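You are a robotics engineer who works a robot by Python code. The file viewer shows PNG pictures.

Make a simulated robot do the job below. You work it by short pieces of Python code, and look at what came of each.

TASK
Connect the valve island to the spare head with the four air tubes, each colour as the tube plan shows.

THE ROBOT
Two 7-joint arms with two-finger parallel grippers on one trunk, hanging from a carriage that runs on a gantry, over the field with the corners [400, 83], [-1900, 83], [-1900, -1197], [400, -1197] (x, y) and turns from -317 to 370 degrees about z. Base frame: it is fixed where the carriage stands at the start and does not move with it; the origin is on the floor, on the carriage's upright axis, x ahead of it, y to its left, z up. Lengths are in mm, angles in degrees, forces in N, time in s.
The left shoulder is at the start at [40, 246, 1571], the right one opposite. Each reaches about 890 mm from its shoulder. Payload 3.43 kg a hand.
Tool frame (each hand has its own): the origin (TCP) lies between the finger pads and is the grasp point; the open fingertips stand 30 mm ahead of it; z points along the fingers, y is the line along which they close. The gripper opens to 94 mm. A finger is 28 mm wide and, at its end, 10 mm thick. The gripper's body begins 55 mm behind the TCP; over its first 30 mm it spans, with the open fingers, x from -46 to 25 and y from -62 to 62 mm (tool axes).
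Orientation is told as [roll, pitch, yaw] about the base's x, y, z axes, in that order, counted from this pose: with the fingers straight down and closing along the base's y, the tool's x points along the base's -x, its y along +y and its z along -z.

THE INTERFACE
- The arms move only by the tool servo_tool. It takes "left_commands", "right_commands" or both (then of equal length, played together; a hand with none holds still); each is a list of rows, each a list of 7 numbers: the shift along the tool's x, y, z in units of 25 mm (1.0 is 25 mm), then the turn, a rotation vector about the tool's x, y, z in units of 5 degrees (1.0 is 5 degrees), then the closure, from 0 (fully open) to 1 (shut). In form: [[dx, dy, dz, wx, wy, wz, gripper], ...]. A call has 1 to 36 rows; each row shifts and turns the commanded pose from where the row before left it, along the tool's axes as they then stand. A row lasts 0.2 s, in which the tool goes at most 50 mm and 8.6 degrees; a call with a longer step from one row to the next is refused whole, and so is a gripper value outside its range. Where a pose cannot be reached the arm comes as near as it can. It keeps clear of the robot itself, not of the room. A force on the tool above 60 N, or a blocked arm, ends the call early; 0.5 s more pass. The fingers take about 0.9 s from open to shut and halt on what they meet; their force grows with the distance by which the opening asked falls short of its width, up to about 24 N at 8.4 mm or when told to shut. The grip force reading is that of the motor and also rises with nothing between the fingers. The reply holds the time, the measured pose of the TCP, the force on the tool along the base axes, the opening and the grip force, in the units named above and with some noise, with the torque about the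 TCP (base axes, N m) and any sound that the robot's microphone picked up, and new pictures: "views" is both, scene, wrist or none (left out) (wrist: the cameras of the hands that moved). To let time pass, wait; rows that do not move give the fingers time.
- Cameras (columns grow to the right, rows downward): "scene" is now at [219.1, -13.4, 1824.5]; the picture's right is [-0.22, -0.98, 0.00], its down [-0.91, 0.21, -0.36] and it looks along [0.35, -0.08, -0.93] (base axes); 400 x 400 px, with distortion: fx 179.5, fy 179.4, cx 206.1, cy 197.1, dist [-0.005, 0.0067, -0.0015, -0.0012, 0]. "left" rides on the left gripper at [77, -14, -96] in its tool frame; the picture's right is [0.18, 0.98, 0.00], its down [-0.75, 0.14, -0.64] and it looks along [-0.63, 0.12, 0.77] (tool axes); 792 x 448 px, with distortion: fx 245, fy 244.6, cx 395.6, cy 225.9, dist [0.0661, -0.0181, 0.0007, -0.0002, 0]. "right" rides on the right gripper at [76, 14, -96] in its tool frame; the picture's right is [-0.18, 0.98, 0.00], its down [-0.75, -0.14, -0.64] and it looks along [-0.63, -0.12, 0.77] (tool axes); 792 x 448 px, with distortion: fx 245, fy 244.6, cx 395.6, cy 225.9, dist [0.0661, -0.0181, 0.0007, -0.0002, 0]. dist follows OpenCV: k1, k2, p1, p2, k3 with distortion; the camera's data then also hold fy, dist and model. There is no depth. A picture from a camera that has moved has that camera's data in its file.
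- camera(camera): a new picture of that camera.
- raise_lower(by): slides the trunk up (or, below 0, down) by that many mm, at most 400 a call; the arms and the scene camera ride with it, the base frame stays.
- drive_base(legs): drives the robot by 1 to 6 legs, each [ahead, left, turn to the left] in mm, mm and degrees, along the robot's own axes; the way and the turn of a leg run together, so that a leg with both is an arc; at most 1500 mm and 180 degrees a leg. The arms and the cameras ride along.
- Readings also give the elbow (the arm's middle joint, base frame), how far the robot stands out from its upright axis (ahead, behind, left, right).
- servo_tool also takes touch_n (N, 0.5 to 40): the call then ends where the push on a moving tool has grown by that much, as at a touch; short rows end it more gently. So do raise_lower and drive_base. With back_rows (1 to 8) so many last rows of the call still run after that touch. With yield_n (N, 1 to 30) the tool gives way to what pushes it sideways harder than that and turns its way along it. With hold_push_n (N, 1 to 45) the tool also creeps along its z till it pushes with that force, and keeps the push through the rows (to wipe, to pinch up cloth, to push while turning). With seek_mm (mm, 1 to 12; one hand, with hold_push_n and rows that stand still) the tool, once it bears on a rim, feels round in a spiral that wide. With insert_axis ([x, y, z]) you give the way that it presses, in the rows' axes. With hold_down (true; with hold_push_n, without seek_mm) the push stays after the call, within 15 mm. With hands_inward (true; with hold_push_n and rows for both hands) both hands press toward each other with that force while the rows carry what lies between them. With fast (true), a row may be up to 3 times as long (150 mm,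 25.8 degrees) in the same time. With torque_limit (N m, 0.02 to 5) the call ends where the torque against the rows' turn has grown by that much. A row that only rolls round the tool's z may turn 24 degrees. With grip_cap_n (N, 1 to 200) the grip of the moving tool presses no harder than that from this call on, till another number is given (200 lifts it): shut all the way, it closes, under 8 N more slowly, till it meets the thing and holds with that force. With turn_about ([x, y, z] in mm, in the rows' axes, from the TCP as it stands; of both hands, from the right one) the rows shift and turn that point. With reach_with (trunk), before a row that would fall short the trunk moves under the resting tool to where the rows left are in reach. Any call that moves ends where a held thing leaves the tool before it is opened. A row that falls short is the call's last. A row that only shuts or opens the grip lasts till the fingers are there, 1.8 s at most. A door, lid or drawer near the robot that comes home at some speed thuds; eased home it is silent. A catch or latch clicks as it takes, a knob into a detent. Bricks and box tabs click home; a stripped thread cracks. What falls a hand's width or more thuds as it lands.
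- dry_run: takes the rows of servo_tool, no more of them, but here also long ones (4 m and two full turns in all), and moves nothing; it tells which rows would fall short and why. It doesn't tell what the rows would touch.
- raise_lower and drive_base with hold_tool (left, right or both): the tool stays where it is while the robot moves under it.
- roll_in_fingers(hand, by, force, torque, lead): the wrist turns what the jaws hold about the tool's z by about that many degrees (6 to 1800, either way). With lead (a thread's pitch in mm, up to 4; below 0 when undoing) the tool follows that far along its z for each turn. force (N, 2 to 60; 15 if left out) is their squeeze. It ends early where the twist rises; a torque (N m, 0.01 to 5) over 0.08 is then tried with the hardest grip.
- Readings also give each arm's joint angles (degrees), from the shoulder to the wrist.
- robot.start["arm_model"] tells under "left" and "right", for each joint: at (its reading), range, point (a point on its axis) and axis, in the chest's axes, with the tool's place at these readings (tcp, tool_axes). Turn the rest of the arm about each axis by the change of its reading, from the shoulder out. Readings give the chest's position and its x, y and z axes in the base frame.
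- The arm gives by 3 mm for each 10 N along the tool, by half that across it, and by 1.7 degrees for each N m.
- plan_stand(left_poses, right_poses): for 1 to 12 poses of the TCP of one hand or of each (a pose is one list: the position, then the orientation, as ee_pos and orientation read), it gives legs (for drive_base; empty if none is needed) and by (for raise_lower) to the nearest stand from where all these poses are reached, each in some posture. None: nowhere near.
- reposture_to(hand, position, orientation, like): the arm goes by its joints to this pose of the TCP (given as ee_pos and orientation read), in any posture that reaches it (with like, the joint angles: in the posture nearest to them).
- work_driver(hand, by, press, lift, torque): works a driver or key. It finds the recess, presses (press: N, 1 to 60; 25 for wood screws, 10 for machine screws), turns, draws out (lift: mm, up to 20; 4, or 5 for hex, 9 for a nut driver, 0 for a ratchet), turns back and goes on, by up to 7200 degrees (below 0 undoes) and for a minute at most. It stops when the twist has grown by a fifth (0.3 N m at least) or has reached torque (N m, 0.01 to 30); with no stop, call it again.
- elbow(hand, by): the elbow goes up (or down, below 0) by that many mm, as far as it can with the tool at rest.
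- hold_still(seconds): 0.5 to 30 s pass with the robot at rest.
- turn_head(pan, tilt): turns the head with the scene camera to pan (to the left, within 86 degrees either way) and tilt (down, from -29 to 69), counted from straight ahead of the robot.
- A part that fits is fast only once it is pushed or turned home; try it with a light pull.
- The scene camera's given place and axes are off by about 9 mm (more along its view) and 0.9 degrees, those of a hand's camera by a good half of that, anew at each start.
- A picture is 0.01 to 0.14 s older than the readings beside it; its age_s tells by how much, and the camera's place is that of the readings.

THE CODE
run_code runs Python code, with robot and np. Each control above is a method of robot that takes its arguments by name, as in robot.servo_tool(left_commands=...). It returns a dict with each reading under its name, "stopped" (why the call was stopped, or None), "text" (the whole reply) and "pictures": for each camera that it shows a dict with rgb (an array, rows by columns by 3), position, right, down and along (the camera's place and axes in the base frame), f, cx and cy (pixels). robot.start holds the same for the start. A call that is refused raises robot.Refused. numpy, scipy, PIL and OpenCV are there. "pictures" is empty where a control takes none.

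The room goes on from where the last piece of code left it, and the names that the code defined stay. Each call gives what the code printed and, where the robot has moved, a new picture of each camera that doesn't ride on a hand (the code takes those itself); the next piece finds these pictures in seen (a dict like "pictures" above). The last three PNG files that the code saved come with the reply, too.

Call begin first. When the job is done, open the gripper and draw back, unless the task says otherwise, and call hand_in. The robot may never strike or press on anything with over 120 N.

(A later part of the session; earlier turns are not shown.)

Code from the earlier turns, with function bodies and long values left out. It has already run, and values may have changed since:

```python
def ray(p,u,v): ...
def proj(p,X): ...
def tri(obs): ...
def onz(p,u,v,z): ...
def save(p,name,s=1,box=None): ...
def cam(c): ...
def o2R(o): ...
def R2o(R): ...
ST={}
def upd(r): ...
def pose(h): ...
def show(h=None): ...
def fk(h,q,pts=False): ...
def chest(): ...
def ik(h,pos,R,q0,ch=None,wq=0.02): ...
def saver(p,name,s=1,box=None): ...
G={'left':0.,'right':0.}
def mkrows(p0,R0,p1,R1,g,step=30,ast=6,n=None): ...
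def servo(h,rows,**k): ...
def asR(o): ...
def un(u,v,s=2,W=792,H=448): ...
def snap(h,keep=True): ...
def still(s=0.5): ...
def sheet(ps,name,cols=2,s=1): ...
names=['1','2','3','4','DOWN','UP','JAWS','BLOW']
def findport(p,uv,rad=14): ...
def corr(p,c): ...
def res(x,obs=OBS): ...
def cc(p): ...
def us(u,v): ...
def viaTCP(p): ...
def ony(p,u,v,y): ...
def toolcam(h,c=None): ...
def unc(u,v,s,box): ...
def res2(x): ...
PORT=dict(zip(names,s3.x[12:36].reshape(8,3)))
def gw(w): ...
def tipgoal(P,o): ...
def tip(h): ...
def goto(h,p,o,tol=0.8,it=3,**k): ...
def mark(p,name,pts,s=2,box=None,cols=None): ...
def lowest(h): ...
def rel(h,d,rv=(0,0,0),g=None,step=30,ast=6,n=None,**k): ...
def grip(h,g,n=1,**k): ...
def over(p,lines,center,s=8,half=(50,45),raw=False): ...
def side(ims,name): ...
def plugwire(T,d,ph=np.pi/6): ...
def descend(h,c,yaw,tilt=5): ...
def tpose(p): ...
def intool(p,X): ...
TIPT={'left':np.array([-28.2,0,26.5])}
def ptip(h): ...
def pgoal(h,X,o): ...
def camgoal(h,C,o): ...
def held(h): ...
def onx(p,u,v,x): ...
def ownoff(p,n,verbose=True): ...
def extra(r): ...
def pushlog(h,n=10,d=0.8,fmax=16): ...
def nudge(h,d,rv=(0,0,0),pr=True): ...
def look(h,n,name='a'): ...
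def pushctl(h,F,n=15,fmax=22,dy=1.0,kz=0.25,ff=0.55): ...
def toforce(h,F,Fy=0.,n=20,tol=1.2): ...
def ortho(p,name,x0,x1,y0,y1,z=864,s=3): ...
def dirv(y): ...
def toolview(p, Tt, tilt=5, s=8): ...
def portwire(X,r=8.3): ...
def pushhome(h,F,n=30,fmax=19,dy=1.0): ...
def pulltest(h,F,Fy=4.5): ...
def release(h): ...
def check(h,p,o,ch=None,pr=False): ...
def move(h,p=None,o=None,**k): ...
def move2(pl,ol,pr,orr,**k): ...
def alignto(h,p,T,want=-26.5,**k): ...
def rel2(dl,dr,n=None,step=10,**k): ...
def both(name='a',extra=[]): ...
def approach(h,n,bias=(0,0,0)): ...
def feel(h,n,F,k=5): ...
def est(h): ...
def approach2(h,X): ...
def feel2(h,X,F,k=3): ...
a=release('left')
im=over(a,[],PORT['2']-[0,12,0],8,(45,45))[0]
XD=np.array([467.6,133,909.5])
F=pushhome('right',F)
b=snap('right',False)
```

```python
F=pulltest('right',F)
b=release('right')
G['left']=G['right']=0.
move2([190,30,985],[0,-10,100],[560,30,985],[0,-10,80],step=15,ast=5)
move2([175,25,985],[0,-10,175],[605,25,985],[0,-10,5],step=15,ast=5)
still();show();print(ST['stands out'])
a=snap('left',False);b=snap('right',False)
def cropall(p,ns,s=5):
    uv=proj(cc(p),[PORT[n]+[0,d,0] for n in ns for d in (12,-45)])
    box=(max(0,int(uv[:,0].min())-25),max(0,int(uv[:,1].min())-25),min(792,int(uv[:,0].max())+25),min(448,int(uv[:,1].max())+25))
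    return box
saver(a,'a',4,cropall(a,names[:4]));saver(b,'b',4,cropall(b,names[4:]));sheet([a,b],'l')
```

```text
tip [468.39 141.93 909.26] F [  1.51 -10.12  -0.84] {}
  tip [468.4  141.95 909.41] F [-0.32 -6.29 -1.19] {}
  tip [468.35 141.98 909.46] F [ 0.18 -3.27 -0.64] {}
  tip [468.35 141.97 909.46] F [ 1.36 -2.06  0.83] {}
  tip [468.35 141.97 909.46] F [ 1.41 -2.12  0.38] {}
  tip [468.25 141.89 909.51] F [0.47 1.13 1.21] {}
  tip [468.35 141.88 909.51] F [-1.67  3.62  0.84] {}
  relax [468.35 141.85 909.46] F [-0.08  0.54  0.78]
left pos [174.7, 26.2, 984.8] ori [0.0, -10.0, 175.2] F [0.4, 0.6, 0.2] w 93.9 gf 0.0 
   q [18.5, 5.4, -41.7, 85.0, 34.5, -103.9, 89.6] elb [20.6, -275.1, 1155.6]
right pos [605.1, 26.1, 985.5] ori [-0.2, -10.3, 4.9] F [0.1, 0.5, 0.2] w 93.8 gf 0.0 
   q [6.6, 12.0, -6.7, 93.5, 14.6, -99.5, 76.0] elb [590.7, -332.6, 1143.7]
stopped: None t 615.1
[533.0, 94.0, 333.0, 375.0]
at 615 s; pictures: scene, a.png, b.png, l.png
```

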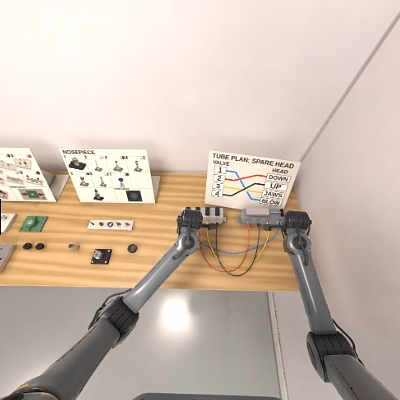

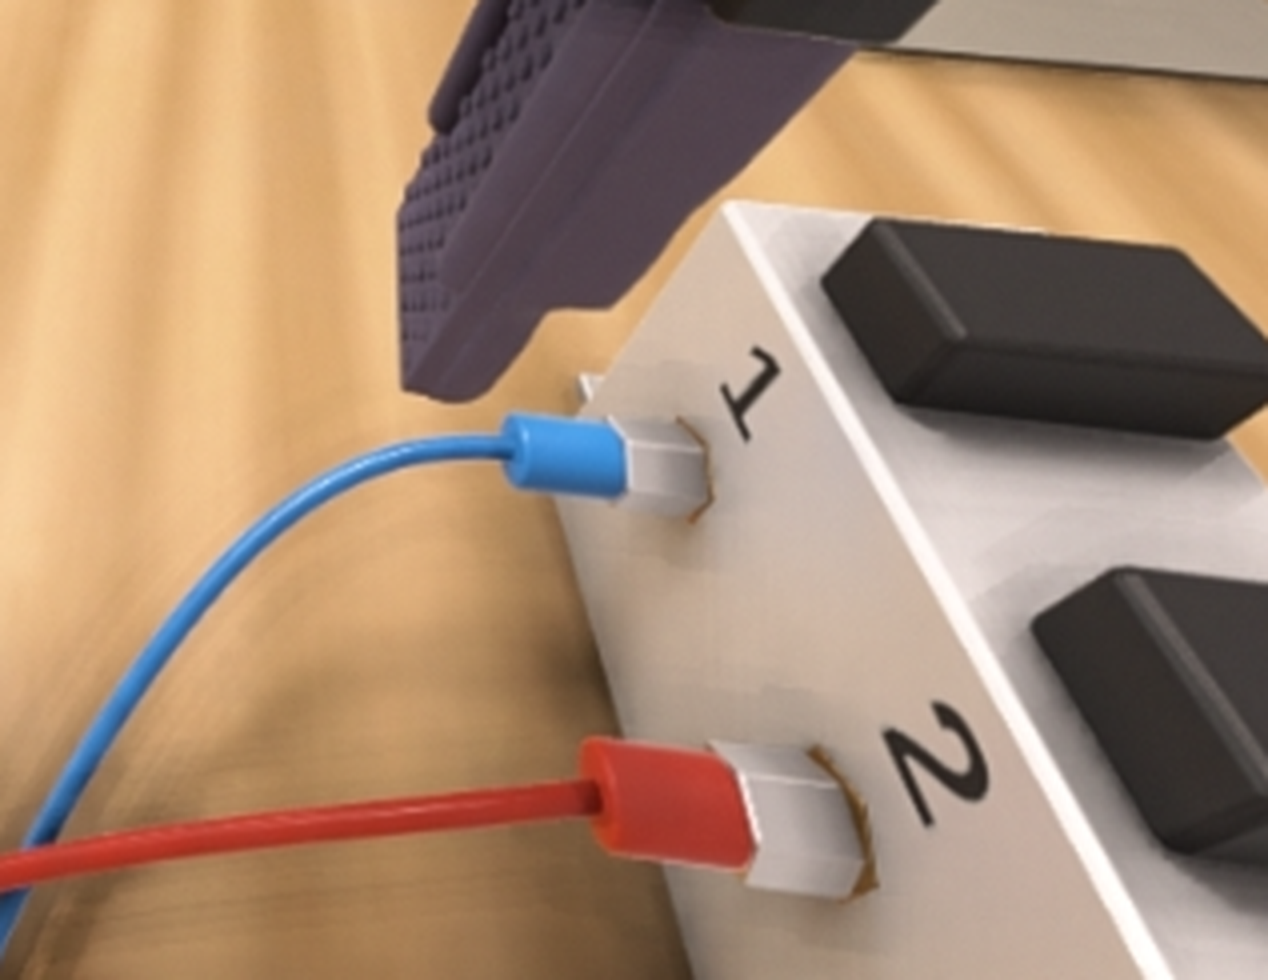

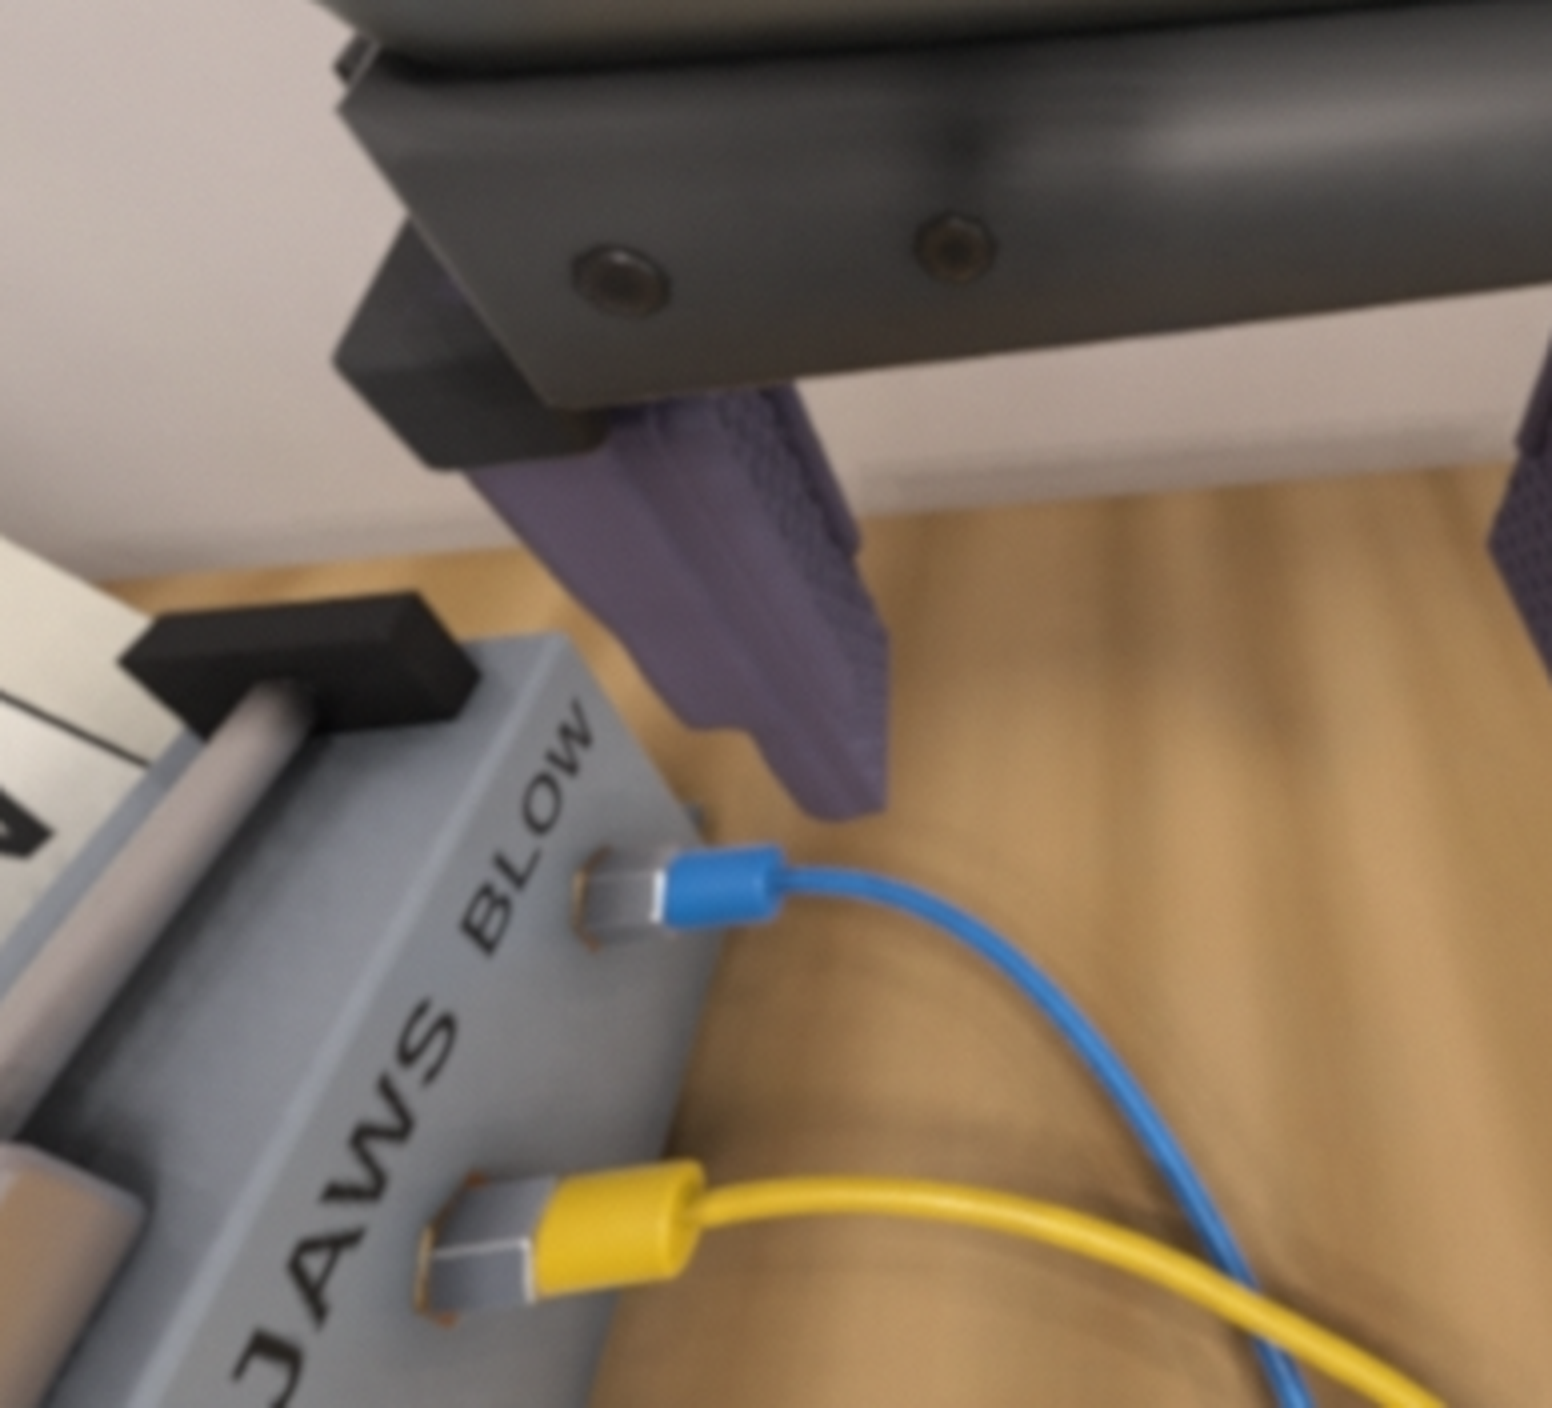

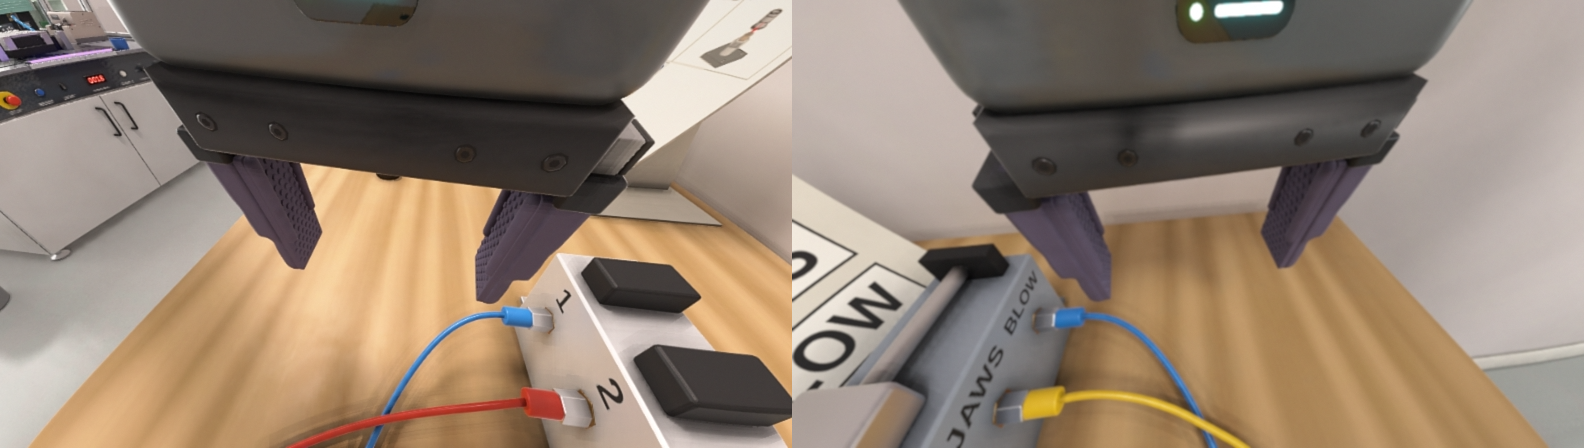

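```python
move('right',[510,25,985],[0,-10,5],step=15);b=snap('right',False)
move('right',[590,10,985],[0,-10,30],step=15)
move('left',[270,25,985],[0,-10,170],step=15);a=snap('left',False)
saver(a,'a',3.5,(0,0,330,260));saver(b,'b',3.5,(462,0,792,260))
move2([130,0,1000],[0,-20,90],[570,0,1000],[0,-20,90],step=15,ast=5)
r=upd(robot.raise_lower(by=120));r=upd(robot.drive_base(legs=[[-200,40,0]]))
still(3);show();print(ST['stands out'])
sc=cam('scene');save(sc,'s',6,(170,130,340,280))
```

```text
!! off target left [ 3.7 -0.9 -1.8] 0.5578974775613313
left pos [88.8, -196.4, 1121.7] ori [-0.3, -20.1, 89.9] F [-0.7, -0.5, 0.4] w 93.9 gf 0.2 
   q [-3.4, 9.8, -20.2, 109.1, -6.8, -83.6, 29.2] elb [-57.6, -592.1, 1255.0]
right pos [530.1, -200.7, 1120.1] ori [0.0, -20.2, 89.6] F [-0.1, 0.4, -0.4] w 93.8 gf 0.1 
   q [-6.7, -3.5, 15.2, 110.1, -29.4, -82.2, 14.1] elb [472.5, -612.4, 1250.0]
stopped: None t 631.1
[468.0, 94.0, 359.0, 357.0]
at 631 s; pictures: scene, a.png, b.png, s.png
```

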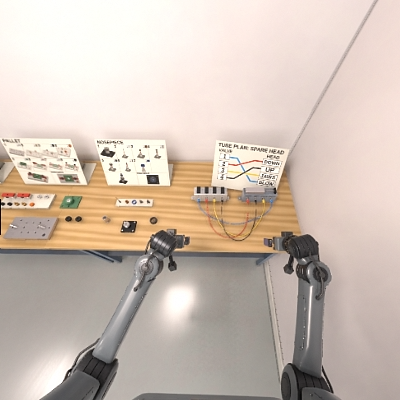

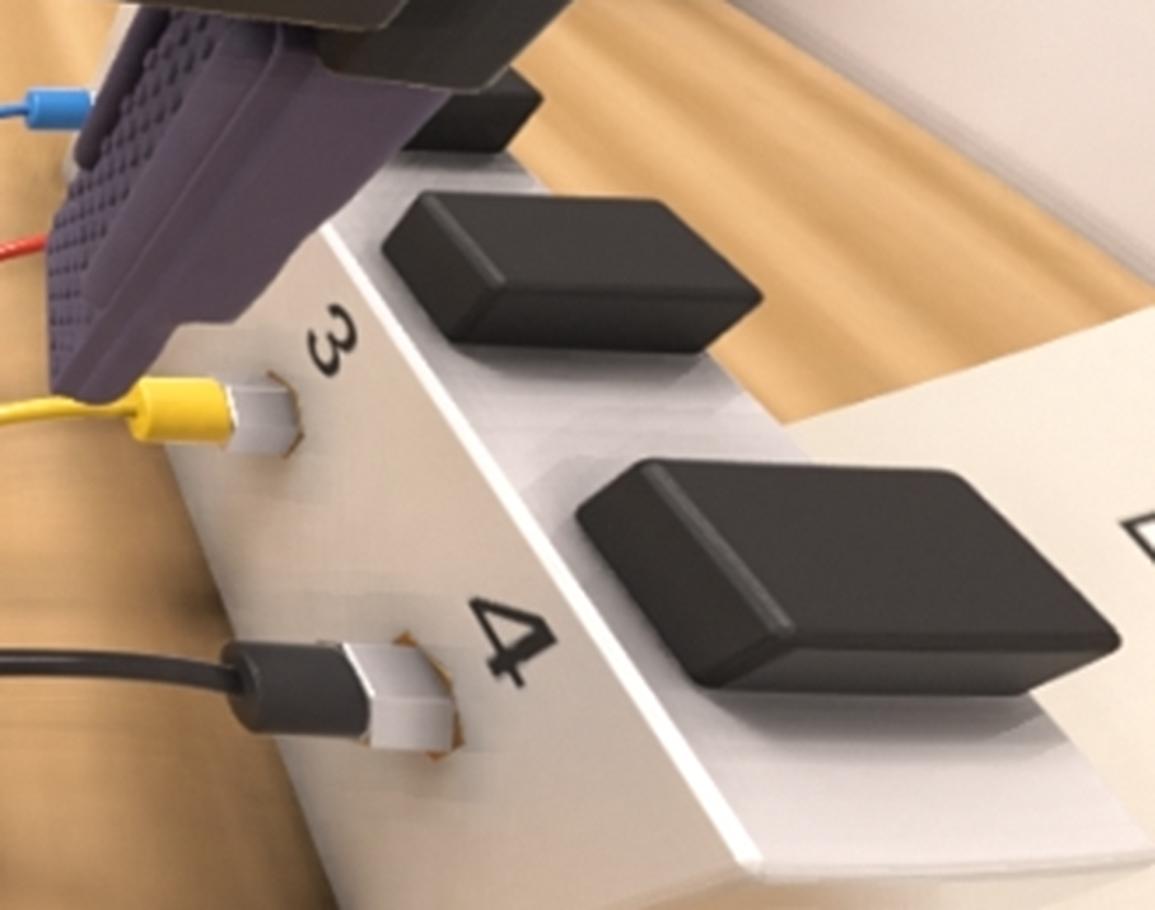

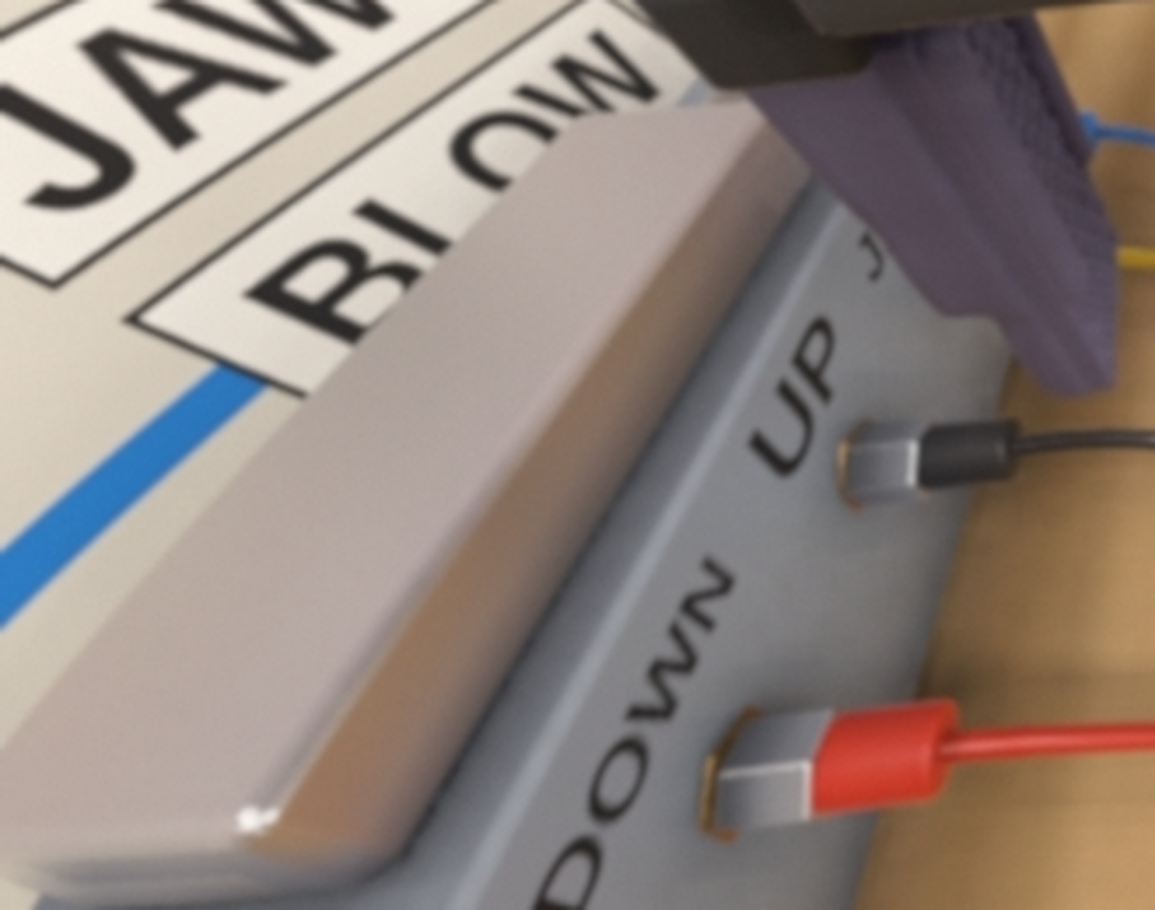

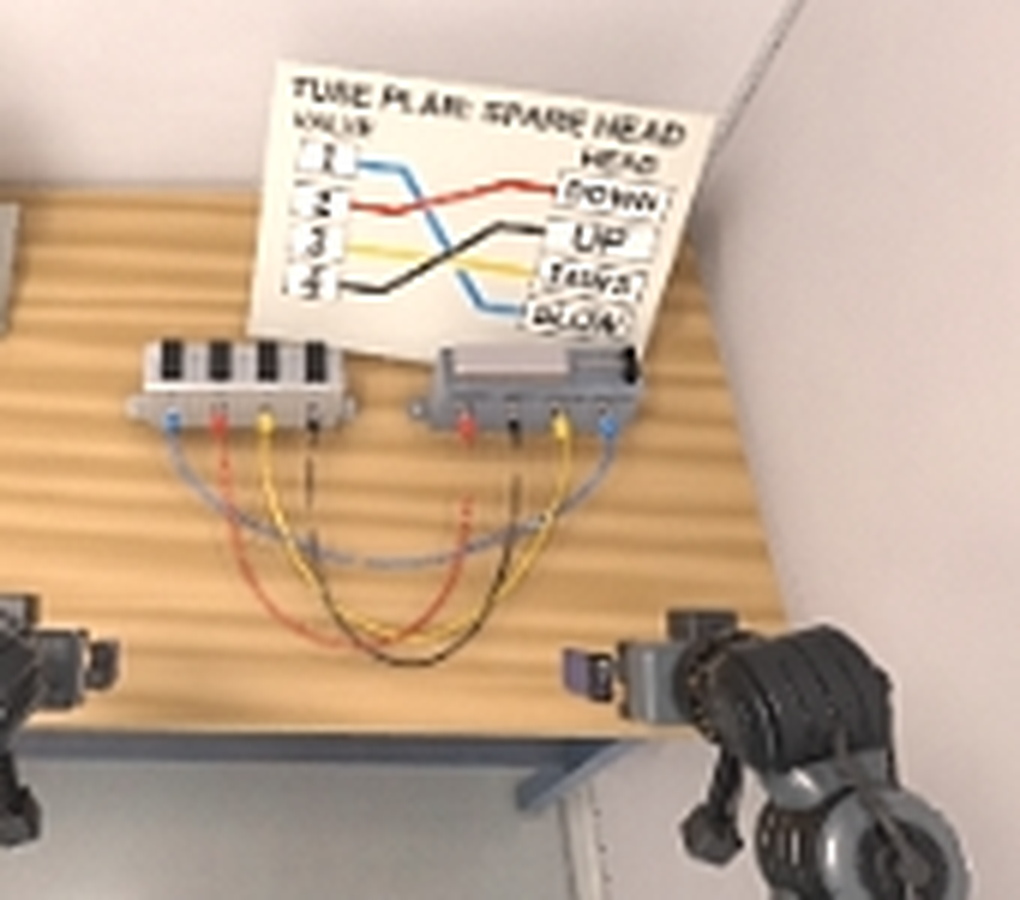

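Request:
hand_in()

```text
Handed in.
```

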